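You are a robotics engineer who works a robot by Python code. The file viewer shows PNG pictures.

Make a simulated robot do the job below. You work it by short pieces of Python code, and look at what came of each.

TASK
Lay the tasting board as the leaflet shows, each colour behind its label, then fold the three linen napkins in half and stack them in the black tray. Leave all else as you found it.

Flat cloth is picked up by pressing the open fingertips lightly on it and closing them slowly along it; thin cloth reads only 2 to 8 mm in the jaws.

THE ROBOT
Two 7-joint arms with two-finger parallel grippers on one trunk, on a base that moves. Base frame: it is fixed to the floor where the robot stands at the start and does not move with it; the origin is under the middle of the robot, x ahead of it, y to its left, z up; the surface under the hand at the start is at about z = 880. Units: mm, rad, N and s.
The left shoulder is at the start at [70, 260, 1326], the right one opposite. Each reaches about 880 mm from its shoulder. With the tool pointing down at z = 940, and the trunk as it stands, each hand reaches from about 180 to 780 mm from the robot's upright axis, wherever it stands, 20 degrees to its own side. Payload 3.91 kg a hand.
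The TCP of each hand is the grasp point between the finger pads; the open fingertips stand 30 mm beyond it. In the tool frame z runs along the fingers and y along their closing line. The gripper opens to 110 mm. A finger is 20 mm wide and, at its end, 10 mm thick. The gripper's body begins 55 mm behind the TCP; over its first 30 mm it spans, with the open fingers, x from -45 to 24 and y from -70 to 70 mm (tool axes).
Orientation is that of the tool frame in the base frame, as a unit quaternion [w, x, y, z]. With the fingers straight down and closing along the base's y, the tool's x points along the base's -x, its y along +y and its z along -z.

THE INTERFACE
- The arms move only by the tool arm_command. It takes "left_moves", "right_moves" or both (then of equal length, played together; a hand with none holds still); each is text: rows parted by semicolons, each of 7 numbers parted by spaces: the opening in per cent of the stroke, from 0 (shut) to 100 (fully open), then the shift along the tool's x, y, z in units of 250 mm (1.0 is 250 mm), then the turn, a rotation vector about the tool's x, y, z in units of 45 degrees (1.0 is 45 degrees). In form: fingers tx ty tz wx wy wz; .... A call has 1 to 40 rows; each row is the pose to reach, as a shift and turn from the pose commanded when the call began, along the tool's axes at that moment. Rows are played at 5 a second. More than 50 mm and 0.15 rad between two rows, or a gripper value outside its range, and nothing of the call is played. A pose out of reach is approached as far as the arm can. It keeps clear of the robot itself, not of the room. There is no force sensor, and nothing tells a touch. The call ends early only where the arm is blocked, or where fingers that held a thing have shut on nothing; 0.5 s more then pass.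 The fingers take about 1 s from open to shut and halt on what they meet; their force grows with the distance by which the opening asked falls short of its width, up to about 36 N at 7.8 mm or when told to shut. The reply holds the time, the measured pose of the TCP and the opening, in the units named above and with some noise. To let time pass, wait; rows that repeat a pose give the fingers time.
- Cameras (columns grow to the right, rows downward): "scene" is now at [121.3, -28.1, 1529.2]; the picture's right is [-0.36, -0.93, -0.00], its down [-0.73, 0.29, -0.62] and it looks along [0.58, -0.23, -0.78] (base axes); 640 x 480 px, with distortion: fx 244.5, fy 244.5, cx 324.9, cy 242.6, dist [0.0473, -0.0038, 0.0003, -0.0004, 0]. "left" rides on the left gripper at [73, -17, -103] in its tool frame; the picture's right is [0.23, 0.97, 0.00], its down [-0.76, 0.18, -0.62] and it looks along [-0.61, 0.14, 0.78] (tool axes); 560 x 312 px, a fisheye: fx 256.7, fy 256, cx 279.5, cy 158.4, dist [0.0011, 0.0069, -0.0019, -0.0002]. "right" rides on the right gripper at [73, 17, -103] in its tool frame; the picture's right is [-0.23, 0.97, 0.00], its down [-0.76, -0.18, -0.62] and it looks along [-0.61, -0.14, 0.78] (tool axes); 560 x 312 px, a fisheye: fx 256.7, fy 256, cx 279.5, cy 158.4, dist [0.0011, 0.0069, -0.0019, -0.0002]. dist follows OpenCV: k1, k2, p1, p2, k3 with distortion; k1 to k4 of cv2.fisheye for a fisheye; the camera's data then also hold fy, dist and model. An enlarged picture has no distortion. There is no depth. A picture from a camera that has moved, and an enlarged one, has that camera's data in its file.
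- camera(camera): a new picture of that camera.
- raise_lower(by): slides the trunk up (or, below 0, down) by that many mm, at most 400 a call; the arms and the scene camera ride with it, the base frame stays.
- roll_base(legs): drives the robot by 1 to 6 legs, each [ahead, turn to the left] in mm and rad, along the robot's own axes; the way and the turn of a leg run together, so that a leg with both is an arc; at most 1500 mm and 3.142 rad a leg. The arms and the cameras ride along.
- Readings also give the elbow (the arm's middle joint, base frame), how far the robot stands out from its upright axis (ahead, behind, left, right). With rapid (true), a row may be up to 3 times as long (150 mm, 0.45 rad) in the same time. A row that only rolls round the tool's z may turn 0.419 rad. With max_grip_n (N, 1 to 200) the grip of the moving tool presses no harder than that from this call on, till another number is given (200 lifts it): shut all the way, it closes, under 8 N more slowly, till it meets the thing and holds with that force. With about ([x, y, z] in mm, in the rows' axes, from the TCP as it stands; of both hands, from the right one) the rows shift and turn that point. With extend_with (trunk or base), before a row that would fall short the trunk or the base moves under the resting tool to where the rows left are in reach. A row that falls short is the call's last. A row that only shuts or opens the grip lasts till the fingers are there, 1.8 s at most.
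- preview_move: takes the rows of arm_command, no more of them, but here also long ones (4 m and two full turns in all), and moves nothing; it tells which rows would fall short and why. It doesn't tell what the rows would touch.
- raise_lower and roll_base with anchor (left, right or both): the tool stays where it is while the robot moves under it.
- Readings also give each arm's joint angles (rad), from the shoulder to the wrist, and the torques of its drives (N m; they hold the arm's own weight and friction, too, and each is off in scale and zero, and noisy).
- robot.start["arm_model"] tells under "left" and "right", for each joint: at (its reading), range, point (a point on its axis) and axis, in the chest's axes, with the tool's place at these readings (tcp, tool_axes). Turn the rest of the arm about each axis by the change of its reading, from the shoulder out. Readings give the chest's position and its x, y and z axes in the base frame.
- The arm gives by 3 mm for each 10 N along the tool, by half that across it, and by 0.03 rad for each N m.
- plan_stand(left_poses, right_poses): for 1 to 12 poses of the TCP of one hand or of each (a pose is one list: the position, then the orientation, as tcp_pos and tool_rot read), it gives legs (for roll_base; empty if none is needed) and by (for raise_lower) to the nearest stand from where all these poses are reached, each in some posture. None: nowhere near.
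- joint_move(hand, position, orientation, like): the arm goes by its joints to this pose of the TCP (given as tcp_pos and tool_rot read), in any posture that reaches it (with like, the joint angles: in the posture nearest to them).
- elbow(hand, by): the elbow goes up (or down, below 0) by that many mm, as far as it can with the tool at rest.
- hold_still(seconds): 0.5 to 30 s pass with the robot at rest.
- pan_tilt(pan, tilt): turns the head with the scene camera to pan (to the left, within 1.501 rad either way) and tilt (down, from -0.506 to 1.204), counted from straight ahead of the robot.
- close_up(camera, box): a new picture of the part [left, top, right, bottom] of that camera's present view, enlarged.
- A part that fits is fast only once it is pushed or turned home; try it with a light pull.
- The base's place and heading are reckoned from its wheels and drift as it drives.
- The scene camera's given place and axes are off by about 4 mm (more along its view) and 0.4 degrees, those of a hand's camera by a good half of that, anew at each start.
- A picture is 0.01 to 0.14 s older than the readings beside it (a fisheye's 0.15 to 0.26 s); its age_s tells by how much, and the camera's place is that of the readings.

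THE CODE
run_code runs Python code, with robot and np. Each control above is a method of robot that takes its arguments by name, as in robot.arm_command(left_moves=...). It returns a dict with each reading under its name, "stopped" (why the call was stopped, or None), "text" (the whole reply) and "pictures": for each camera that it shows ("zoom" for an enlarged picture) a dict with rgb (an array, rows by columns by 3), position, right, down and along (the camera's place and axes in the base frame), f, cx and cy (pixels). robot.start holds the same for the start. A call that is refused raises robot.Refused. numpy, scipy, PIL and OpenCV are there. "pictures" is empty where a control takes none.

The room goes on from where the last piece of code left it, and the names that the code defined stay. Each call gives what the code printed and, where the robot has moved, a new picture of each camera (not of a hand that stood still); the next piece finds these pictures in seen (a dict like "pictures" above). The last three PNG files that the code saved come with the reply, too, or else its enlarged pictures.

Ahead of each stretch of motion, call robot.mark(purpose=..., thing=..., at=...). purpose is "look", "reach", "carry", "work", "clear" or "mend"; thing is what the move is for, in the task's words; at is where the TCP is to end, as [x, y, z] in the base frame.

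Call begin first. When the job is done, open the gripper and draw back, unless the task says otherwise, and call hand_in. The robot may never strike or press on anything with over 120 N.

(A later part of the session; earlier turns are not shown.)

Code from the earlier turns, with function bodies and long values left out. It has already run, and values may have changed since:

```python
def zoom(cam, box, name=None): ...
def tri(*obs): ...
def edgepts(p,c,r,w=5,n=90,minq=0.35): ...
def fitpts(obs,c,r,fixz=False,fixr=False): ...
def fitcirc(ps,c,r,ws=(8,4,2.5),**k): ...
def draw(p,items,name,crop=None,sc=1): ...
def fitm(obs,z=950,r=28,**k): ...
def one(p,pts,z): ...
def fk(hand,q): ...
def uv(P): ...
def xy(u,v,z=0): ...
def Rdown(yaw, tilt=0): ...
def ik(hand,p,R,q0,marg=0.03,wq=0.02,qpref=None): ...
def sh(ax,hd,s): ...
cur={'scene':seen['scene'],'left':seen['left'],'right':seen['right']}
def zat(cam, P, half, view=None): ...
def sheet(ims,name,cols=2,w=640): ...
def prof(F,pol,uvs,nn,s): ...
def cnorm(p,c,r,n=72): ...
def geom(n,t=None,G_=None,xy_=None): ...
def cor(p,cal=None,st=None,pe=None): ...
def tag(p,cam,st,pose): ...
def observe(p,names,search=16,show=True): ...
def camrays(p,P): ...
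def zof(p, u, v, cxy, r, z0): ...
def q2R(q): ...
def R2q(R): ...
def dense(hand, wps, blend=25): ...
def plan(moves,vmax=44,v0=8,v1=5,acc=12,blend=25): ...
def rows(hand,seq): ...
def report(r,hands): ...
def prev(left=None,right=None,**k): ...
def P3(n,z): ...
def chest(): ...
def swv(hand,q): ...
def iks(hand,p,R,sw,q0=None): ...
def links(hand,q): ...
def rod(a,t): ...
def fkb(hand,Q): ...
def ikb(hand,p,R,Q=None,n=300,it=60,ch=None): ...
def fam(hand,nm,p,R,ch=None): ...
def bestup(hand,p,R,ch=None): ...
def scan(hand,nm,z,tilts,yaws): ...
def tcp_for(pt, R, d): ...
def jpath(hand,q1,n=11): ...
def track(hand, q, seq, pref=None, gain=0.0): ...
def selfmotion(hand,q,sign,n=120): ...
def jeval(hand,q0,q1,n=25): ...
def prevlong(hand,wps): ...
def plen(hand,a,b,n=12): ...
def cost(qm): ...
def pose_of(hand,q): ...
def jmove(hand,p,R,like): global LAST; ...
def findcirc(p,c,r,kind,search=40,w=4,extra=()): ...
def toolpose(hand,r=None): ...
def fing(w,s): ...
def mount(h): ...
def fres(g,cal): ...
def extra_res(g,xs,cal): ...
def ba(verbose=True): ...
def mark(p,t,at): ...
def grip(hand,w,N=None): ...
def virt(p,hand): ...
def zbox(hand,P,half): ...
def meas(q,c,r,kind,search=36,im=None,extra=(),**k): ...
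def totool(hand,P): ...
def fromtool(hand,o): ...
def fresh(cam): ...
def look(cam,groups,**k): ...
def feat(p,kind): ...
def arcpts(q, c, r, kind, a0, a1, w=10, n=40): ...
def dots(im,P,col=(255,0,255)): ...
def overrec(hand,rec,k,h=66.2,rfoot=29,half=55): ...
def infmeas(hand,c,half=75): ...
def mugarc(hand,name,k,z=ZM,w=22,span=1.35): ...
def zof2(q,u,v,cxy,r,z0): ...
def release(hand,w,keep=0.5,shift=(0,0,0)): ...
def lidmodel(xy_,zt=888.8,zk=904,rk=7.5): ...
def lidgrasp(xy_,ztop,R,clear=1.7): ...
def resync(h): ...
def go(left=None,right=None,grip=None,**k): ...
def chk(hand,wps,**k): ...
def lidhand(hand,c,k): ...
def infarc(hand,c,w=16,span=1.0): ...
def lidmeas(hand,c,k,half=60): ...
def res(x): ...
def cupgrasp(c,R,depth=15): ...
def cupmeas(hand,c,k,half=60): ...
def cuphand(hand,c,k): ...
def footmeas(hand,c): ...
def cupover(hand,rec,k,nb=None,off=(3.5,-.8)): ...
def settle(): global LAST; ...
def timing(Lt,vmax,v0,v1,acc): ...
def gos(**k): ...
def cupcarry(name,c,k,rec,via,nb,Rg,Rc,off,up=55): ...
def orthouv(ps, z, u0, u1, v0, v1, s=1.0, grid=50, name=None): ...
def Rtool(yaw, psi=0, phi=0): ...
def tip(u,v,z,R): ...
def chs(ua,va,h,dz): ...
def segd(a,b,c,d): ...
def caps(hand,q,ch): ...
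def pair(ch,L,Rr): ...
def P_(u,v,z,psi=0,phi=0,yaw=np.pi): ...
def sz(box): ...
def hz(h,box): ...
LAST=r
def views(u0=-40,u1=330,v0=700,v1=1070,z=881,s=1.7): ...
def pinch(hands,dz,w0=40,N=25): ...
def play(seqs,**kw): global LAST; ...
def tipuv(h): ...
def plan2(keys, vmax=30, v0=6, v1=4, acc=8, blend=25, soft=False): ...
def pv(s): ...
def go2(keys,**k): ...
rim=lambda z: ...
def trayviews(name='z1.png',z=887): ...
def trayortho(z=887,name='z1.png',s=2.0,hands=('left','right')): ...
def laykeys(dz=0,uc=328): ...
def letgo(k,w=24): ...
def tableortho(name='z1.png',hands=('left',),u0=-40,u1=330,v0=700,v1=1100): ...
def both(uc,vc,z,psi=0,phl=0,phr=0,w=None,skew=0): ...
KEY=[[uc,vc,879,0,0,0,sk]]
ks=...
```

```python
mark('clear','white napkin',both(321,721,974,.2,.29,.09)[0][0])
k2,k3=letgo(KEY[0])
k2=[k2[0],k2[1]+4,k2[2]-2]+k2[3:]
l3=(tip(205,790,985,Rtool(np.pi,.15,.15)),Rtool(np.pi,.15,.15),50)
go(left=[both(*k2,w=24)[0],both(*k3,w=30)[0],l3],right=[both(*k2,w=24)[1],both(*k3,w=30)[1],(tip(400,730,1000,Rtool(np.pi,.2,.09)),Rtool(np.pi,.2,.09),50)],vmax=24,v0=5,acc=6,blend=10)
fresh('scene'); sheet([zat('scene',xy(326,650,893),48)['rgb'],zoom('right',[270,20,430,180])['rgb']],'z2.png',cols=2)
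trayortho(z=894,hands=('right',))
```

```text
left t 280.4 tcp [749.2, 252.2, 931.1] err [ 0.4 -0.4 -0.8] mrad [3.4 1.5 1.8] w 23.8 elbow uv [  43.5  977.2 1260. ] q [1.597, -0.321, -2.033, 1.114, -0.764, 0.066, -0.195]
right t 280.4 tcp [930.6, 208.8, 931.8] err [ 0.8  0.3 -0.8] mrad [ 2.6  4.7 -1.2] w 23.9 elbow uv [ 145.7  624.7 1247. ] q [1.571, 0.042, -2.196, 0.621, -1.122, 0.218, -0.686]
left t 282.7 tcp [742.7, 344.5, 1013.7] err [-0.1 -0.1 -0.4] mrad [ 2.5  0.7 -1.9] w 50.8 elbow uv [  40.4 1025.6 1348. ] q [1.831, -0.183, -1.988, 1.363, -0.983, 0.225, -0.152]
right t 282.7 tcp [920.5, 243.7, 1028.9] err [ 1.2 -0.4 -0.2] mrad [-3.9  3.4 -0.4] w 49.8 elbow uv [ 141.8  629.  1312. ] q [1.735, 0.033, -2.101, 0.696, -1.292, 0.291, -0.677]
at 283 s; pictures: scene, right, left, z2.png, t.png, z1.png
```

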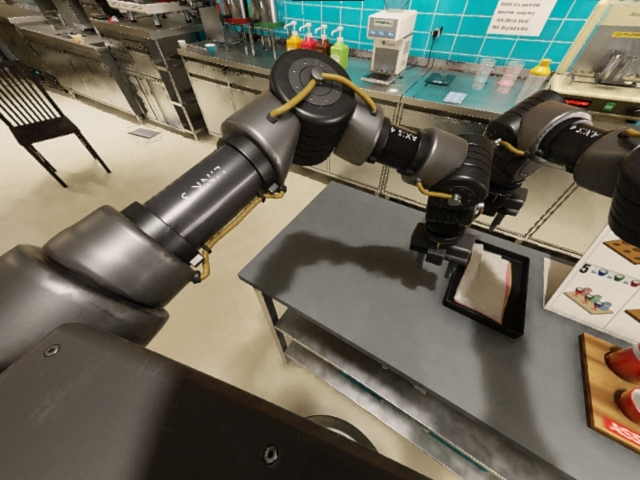

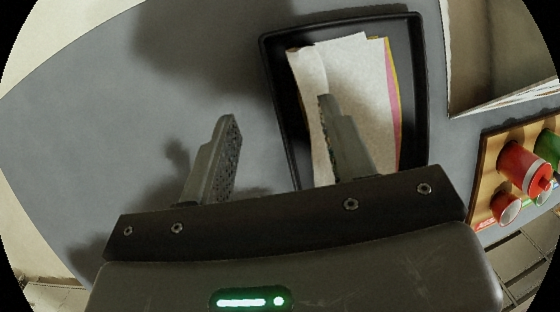

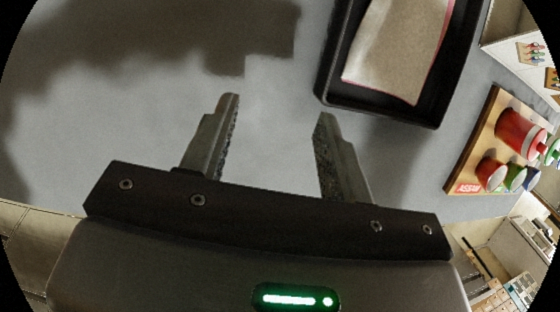

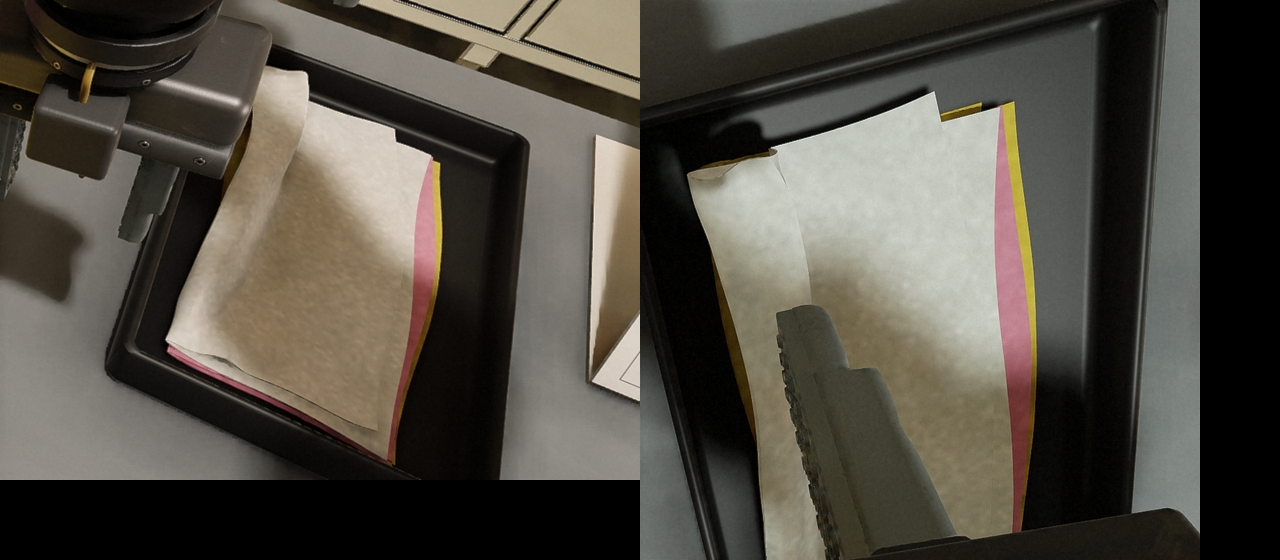

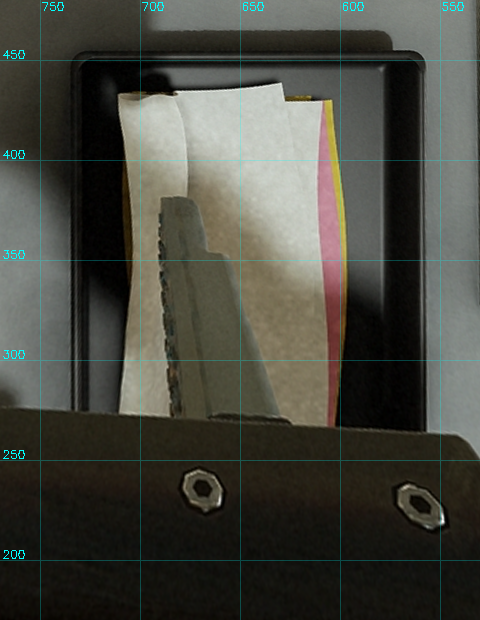

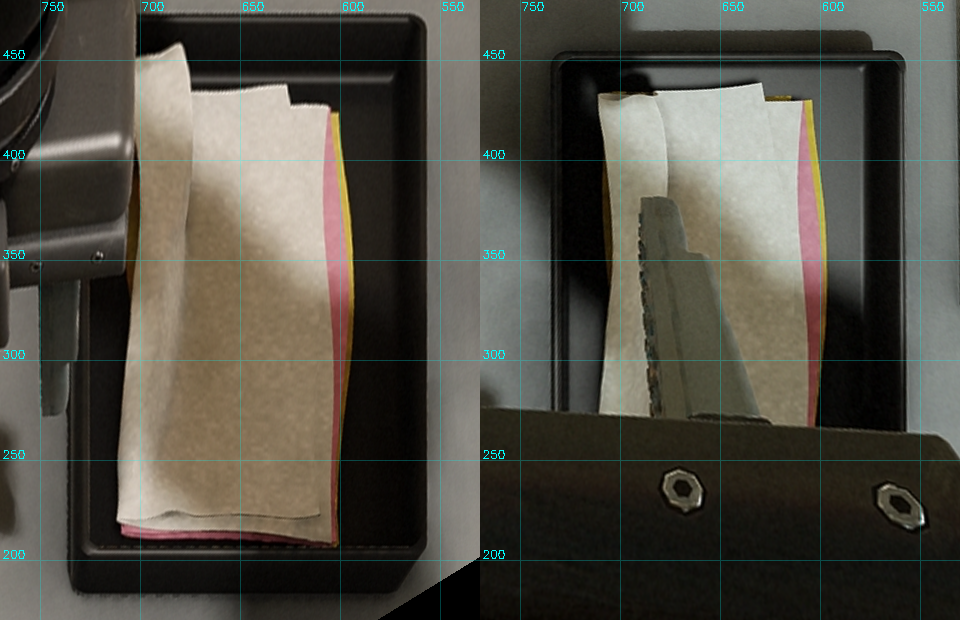

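```python
fresh('scene'); cs=uv(cur['scene']['position']); cr=uv(virt(fresh('right'),'right')['position']); print(cs,cr)
def tri(a,b):
    A=np.array([*a,894.]); B=np.array([*b,894.]); d1=cs-A; d2=cr-B
    t=np.linalg.lstsq(np.c_[d1,-d2],B-A,rcond=None)[0]; return A+t[0]*d1,B+t[1]*d2
print('hump',tri((458.5,679.5),(432,688))); print('top corner',tri((437.5,627),(438.5,629))); print('low corner',tri((427.5,606),(429.5,609)))
fresh('left')
sheet([zoom('right',[275,35,345,95])['rgb'],zoom('left',[330,0,470,120])['rgb'],zat('scene',xy(400,690,900),20)['rgb']],'z1.png',cols=3)
```

```text
[-228.7  830.7 1473. ] [ 446.3  725.  1147.8]
hump (array([432.6, 685.2, 915.8]), array([433.2, 691. , 914.9]))
top corner (array([438.5, 626.7, 893.1]), array([438.5, 628.4, 892.5]))
low corner (array([429.5, 605.3, 892.3]), array([429.3, 607.7, 891.2]))
at 283 s; pictures: z1.png
```

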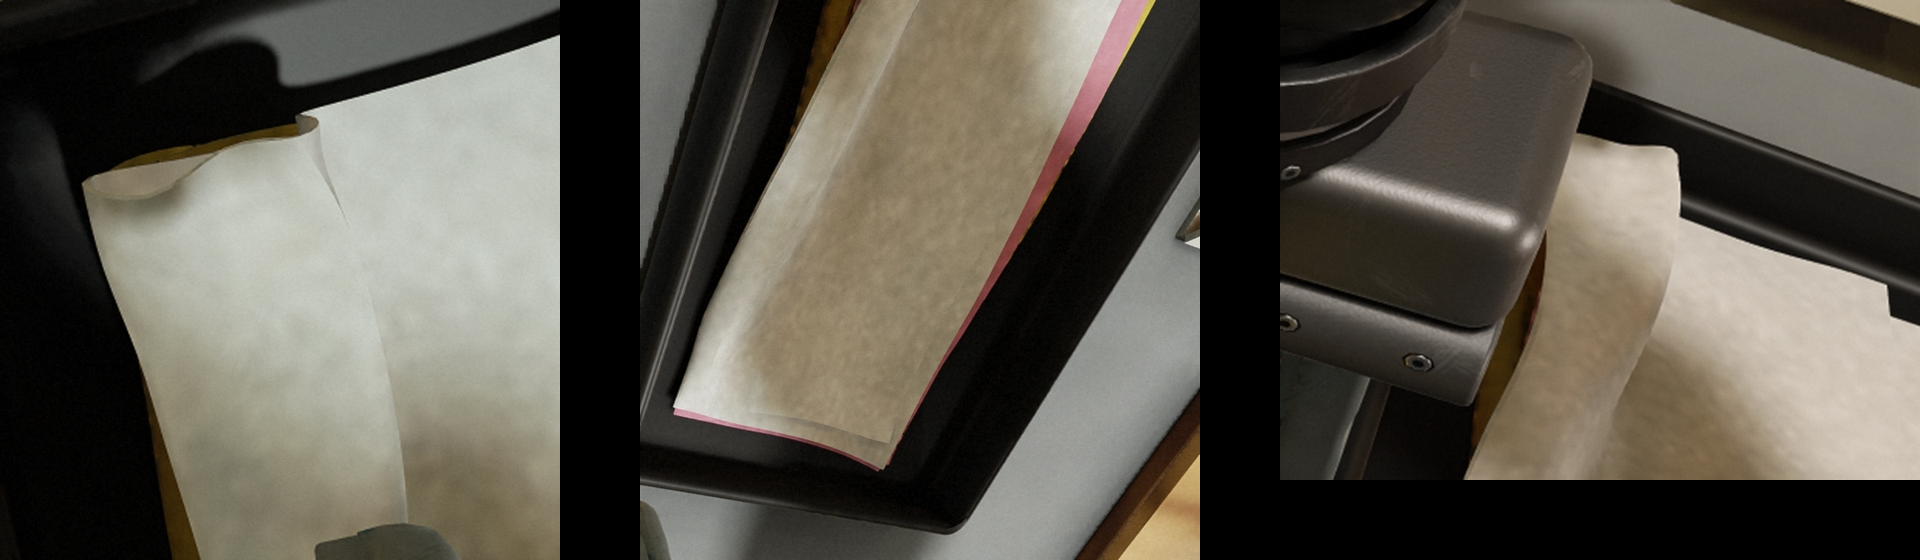

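```python
for psi in (.1,.15,.2,.25,.3):
    R=Rtool(np.pi,psi,0)
    print(psi,[round(float(bestup('right',tip(u,v,z,R),R)[1]),2) for u,v,z in((420,667,930),(420,667,892),(420,658,892))])
for psi in (.2,.25):
    R=Rtool(np.pi,psi,0); print(robot.preview_move(right_moves=rows('right',plan({'right':[(tip(420,667,930,R),R,45),(tip(420,667,892,R),R,45)]})['right']))['text'][:200])
```

```text
0.1 [0.21, 0.15, 0.17]
0.15 [0.36, 0.31, 0.33]
0.2 [0.4, 0.39, 0.39]
0.25 [0.43, 0.42, 0.42]
0.3 [0.45, 0.44, 0.45]
every row is in reach
every row is in reach
at 283 s; pictures: scene
```

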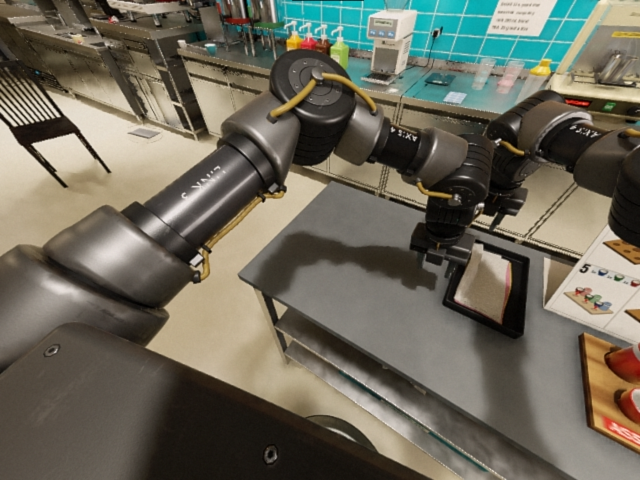

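```python
RS=Rtool(np.pi,.14,0); RV=Rtool(np.pi)
mark('mend','white napkin',tip(417,668,892,RS))
go(left=[(tip(60,980,1030,RV),RV,70)],right=[(tip(417,668,940,RS),RS,46),(tip(417,668,892,RS),RS,46)],vmax=30,v1=1.5,acc=4,blend=15)
fresh('scene'); sheet([zat('scene',xy(400,660,893),30)['rgb'],zoom('right',[210,40,400,170])['rgb']],'z2.png',cols=2)
trayortho(z=892,hands=('right',))
```

```text
left t 286.0 tcp [644.1, 554.9, 1058.8] err [ 0.4 -0.4 -1. ] mrad [ 2.  -0.2  2.4] w 69.9 elbow uv [  -8.9 1191.  1411. ] q [2.005, 0.274, -1.955, 2.089, -1.145, 0.239, 0.012]
right t 286.0 tcp [924.9, 177.4, 920.8] err [ 0.6  0.4 -0.7] mrad [-1.4  3.3  3.6] w 46.8 elbow uv [ 149.6  596.9 1235. ] q [1.539, 0.119, -2.162, 0.532, -1.1, 0.391, -0.81]
at 286 s; pictures: scene, right, left, z2.png, t.png, z1.png
```

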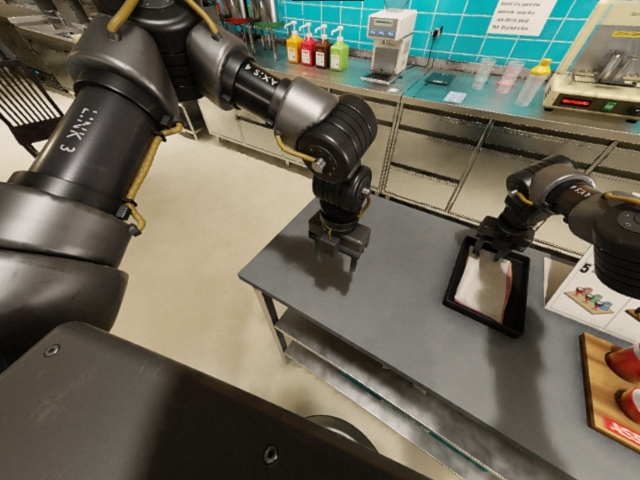

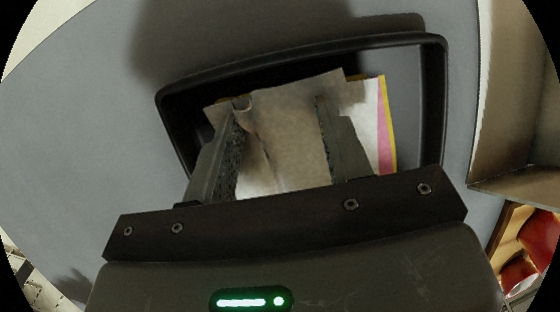

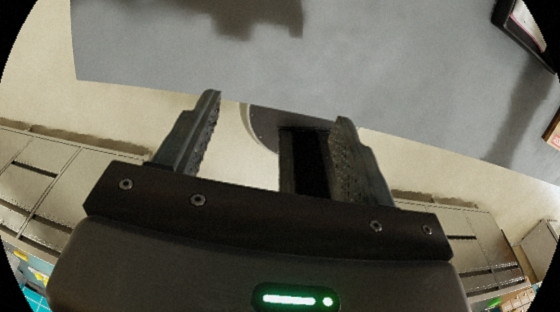

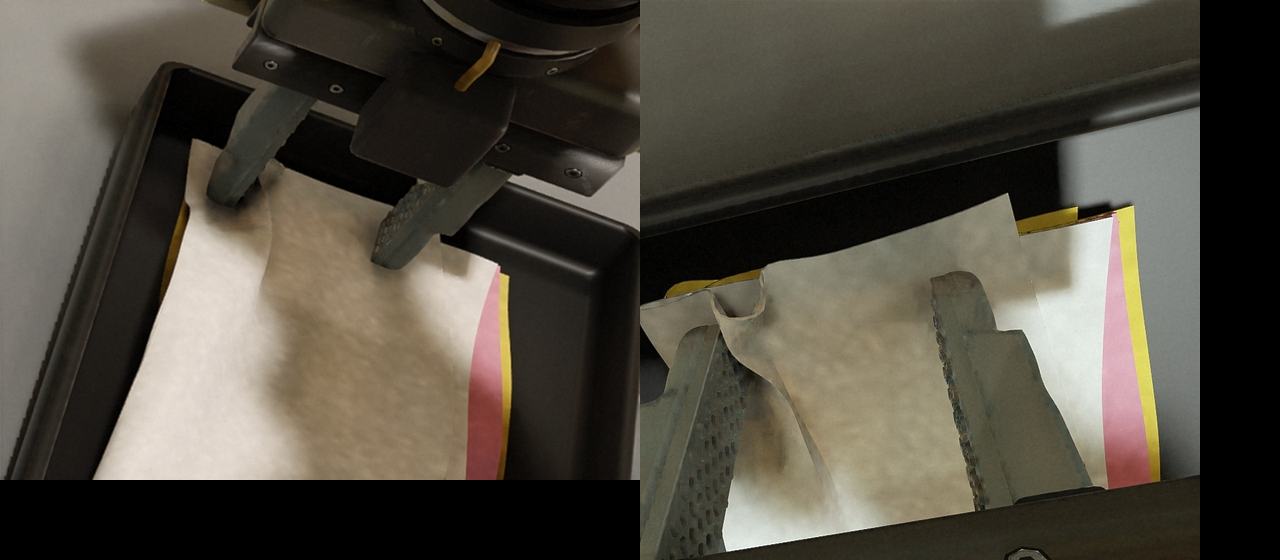

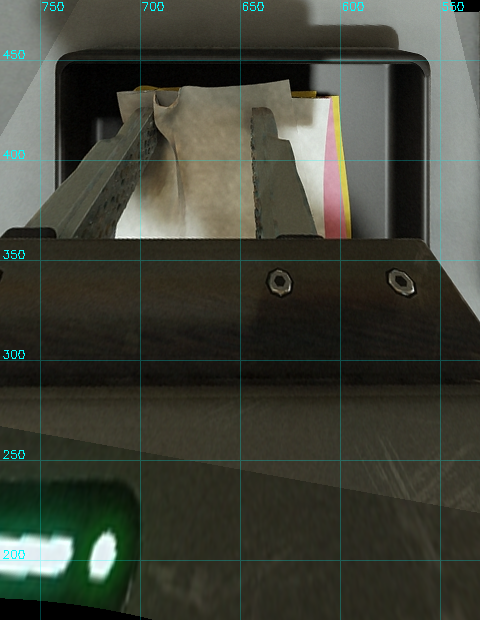

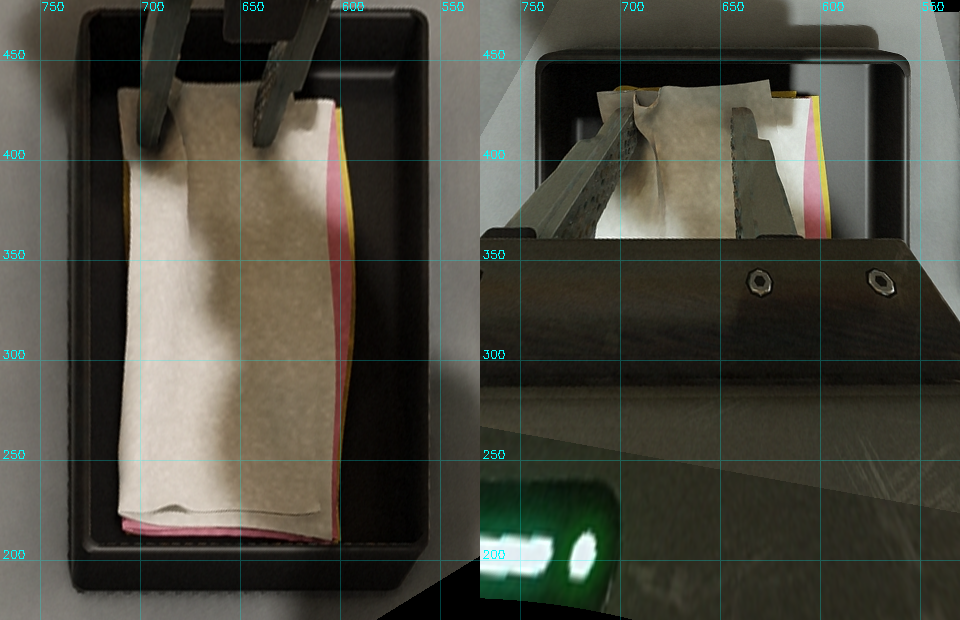

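```python
mark('mend','white napkin',tip(417,668,889,RS))
play({'right':[(tip(417,668,890.5,RS),RS,46),(tip(417,668,889,RS),RS,46)]})
fresh('scene'); sheet([zat('scene',xy(400,660,893),30)['rgb'],zoom('right',[210,40,400,170])['rgb']],'z2.png',cols=2)
```

```text
right t 286.6 tcp [924.7, 177.5, 919.9] err [0.4 0.5 1.4] mrad [-1.4  3.3  3.6] w 46.8 elbow uv [ 149.2  598.9 1234. ] q [1.534, 0.113, -2.169, 0.52, -1.096, 0.4, -0.812]
at 287 s; pictures: scene, z2.png
```

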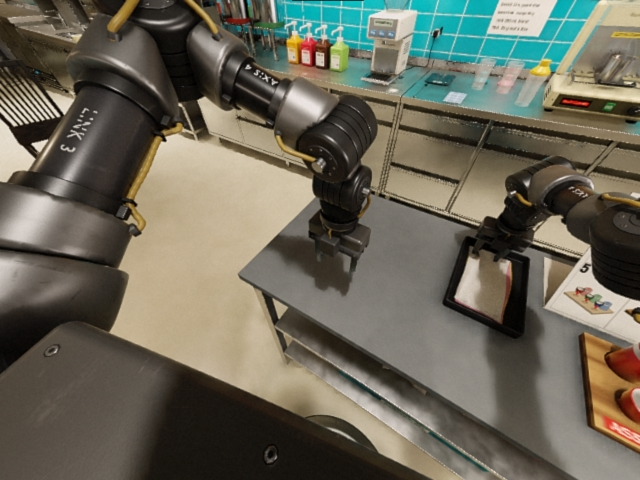

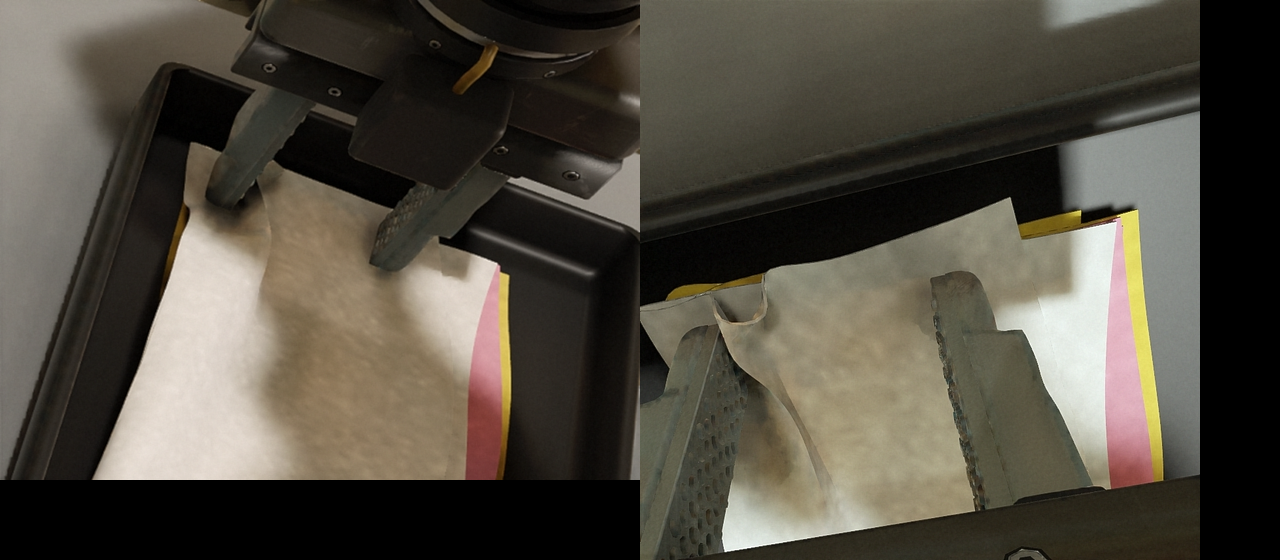

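```python
mark('mend','white napkin',tip(417,660,889,RS))
play({'right':[(tip(417,668-d/2,889,RS),RS,46+d) for d in (4,8,12,16)]})
fresh('scene'); sheet([zat('scene',xy(400,660,893),30)['rgb'],zoom('right',[190,40,400,170])['rgb']],'z2.png',cols=2)
trayortho(z=891,hands=('right',))
```

```text
right t 287.9 tcp [923.2, 171.5, 920.0] err [0.6 2.4 1.5] mrad [-3.6  1.5  3.5] w 62.3 elbow uv [ 151.2  589.1 1236. ] q [1.541, 0.138, -2.15, 0.555, -1.098, 0.374, -0.813]
at 288 s; pictures: scene, right, z2.png, t.png, z1.png
```

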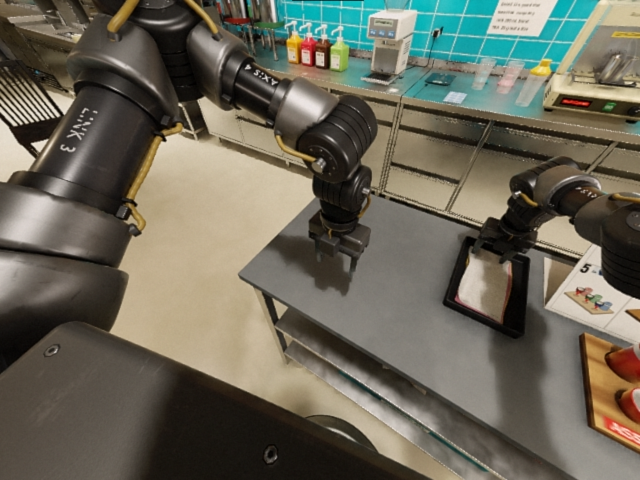

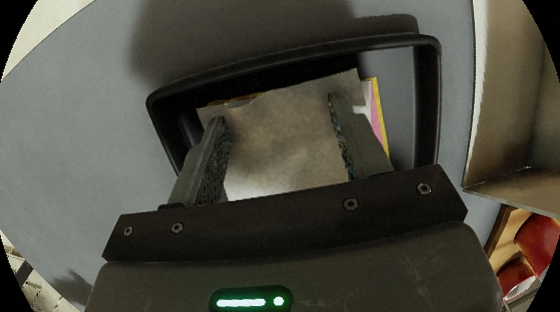

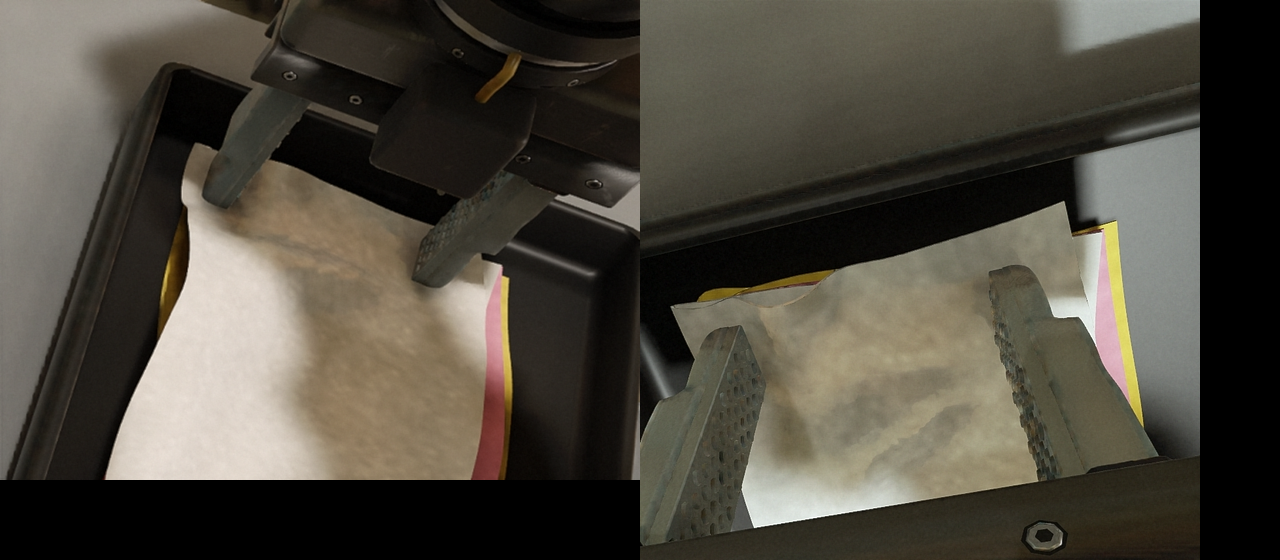

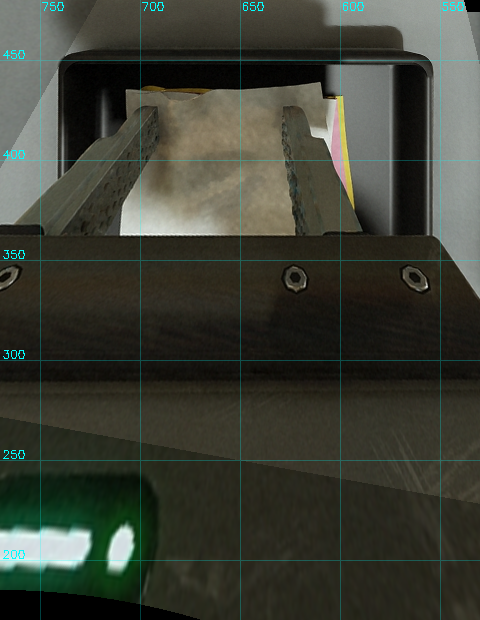

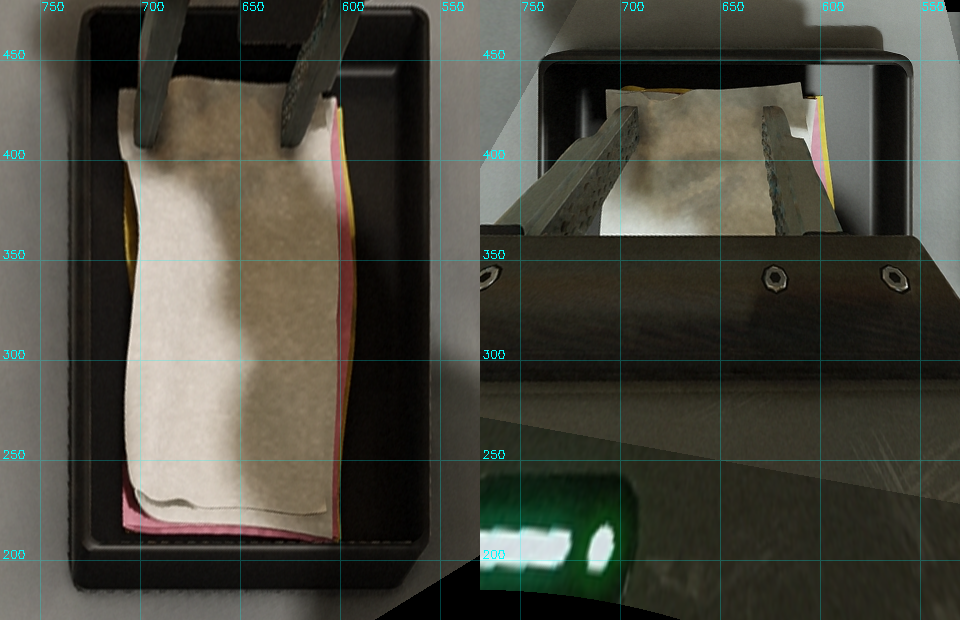

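```python
mark('clear','white napkin',tip(100,560,1040,RV))
print(bestup('right',tip(100,560,1040,RV),RV)[1],bestup('right',tip(100,620,1040,RV),RV)[1])
go(right=[(tip(417,661,960,RS),RS,62),(tip(330,660,1010,RS),RS,70)],vmax=30,v0=4,acc=6,blend=25)
fresh('scene'); sheet([zat('scene',xy(326,650,893),48)['rgb'],zoom('right',[160,0,400,140])['rgb']],'z2.png',cols=2)
trayortho(z=892,hands=('right',))
```

```text
0.14481634339774718 0.18021688720690854
right t 290.5 tcp [838.3, 187.2, 1039.2] err [ 0.8  0.  -0.3] mrad [-3.3  1.5 -0.5] w 70.4 elbow uv [ 141.1  482.7 1353. ] q [1.859, 0.419, -2.028, 1.388, -1.232, 0.188, -0.398]
at 291 s; pictures: scene, right, z2.png, t.png, z1.png
```

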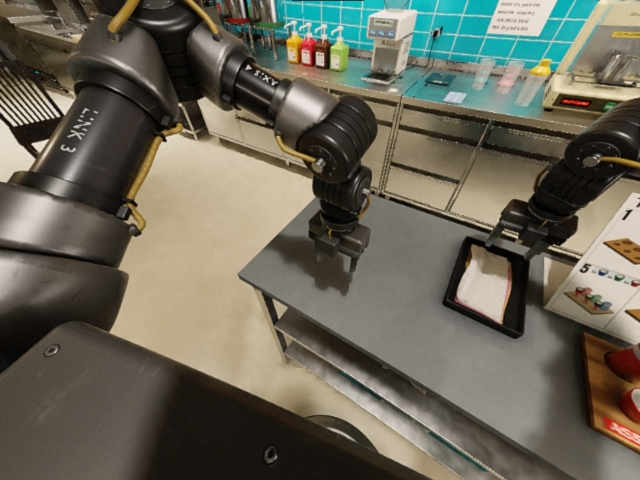

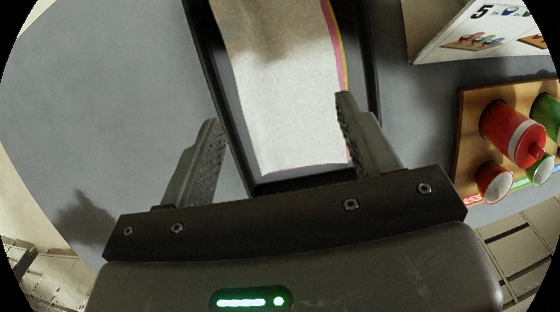

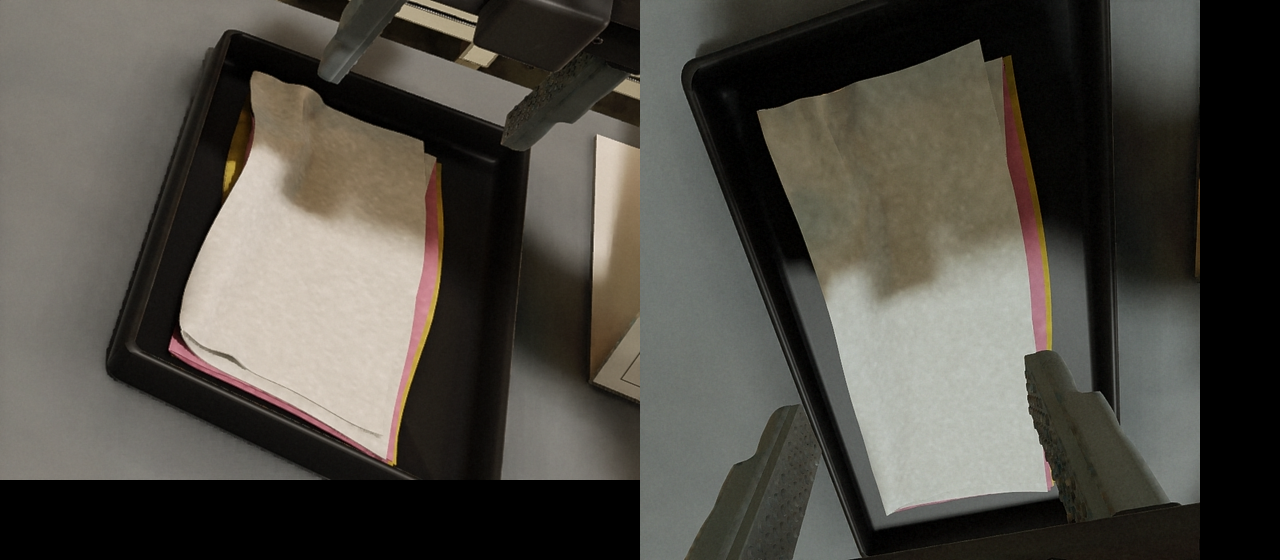

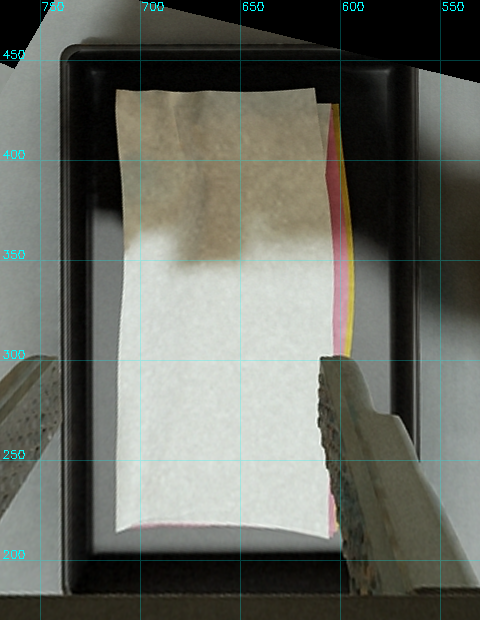

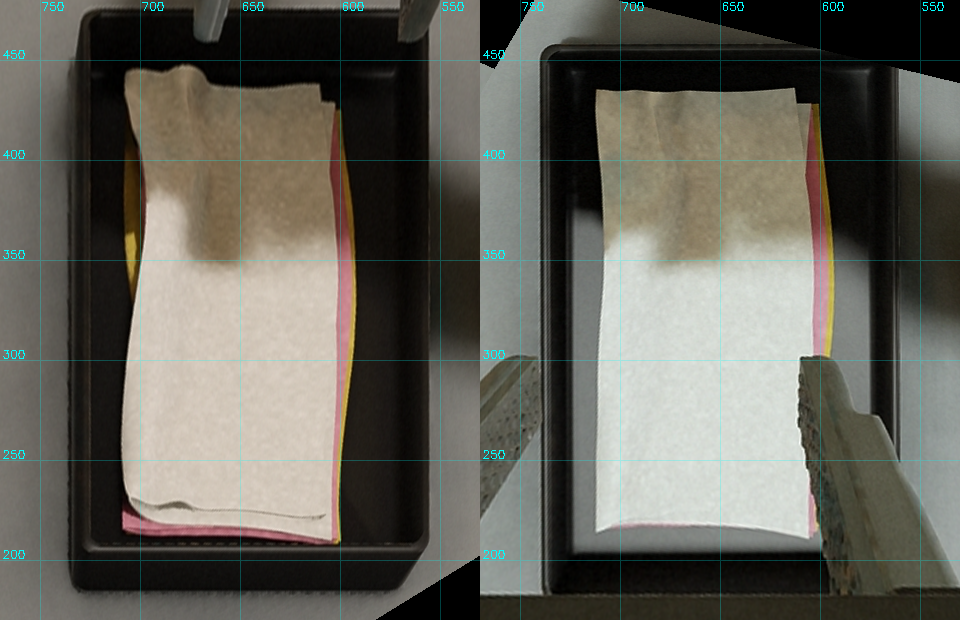

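```python
RF=Rtool(np.pi,.05,0)
mark('clear','white napkin',tip(110,640,1040,RF))
go(right=[(tip(110,640,1040,RF),RF,70)],vmax=40)
fresh('scene'); fresh('right')
sheet([zat('scene',xy(326,650,893),55)['rgb'],zoom('scene',[520,220,640,480])['rgb'],zoom('right',[380,0,560,200])['rgb']],'z1.png',cols=3)
print(LAST['left_width'],LAST['right_width'],tipuv('left'),tipuv('right'))
```

```text
right t 292.6 tcp [620.7, 212.9, 1069.2] err [-0.1  0.3 -0.6] mrad [ 0.8 -4.4 -1.8] w 70.4 elbow uv [ 103.9  416.6 1412. ] q [2.072, 0.588, -1.998, 2.321, -1.208, 0.159, 0.314]
69.9 70.4 [  60.  980. 1030.] [ 110.  640. 1040.]
at 293 s; pictures: scene, right, z1.png
```

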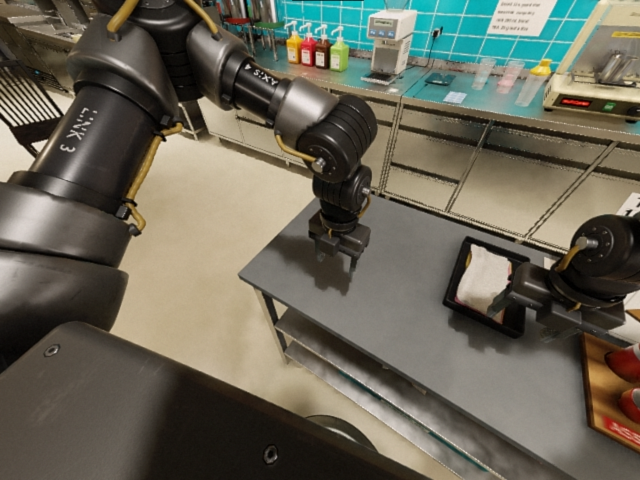

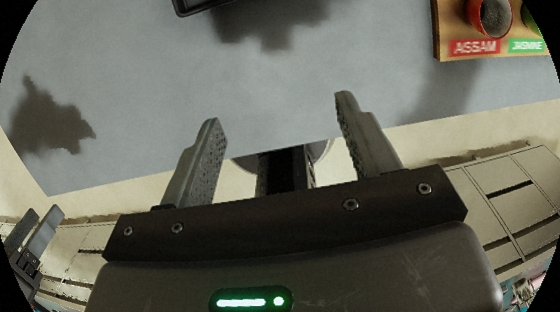

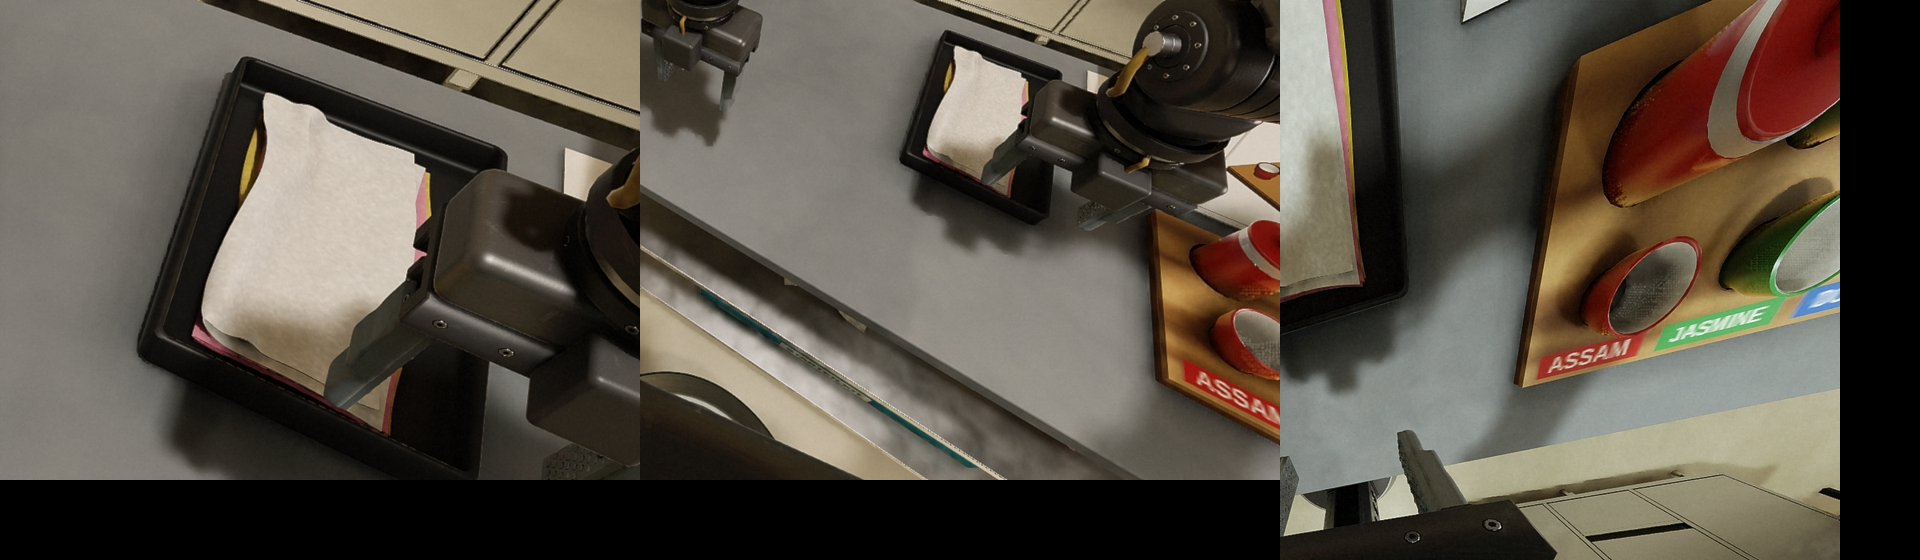

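Request:
hand_in()

```text
Handed in.
```

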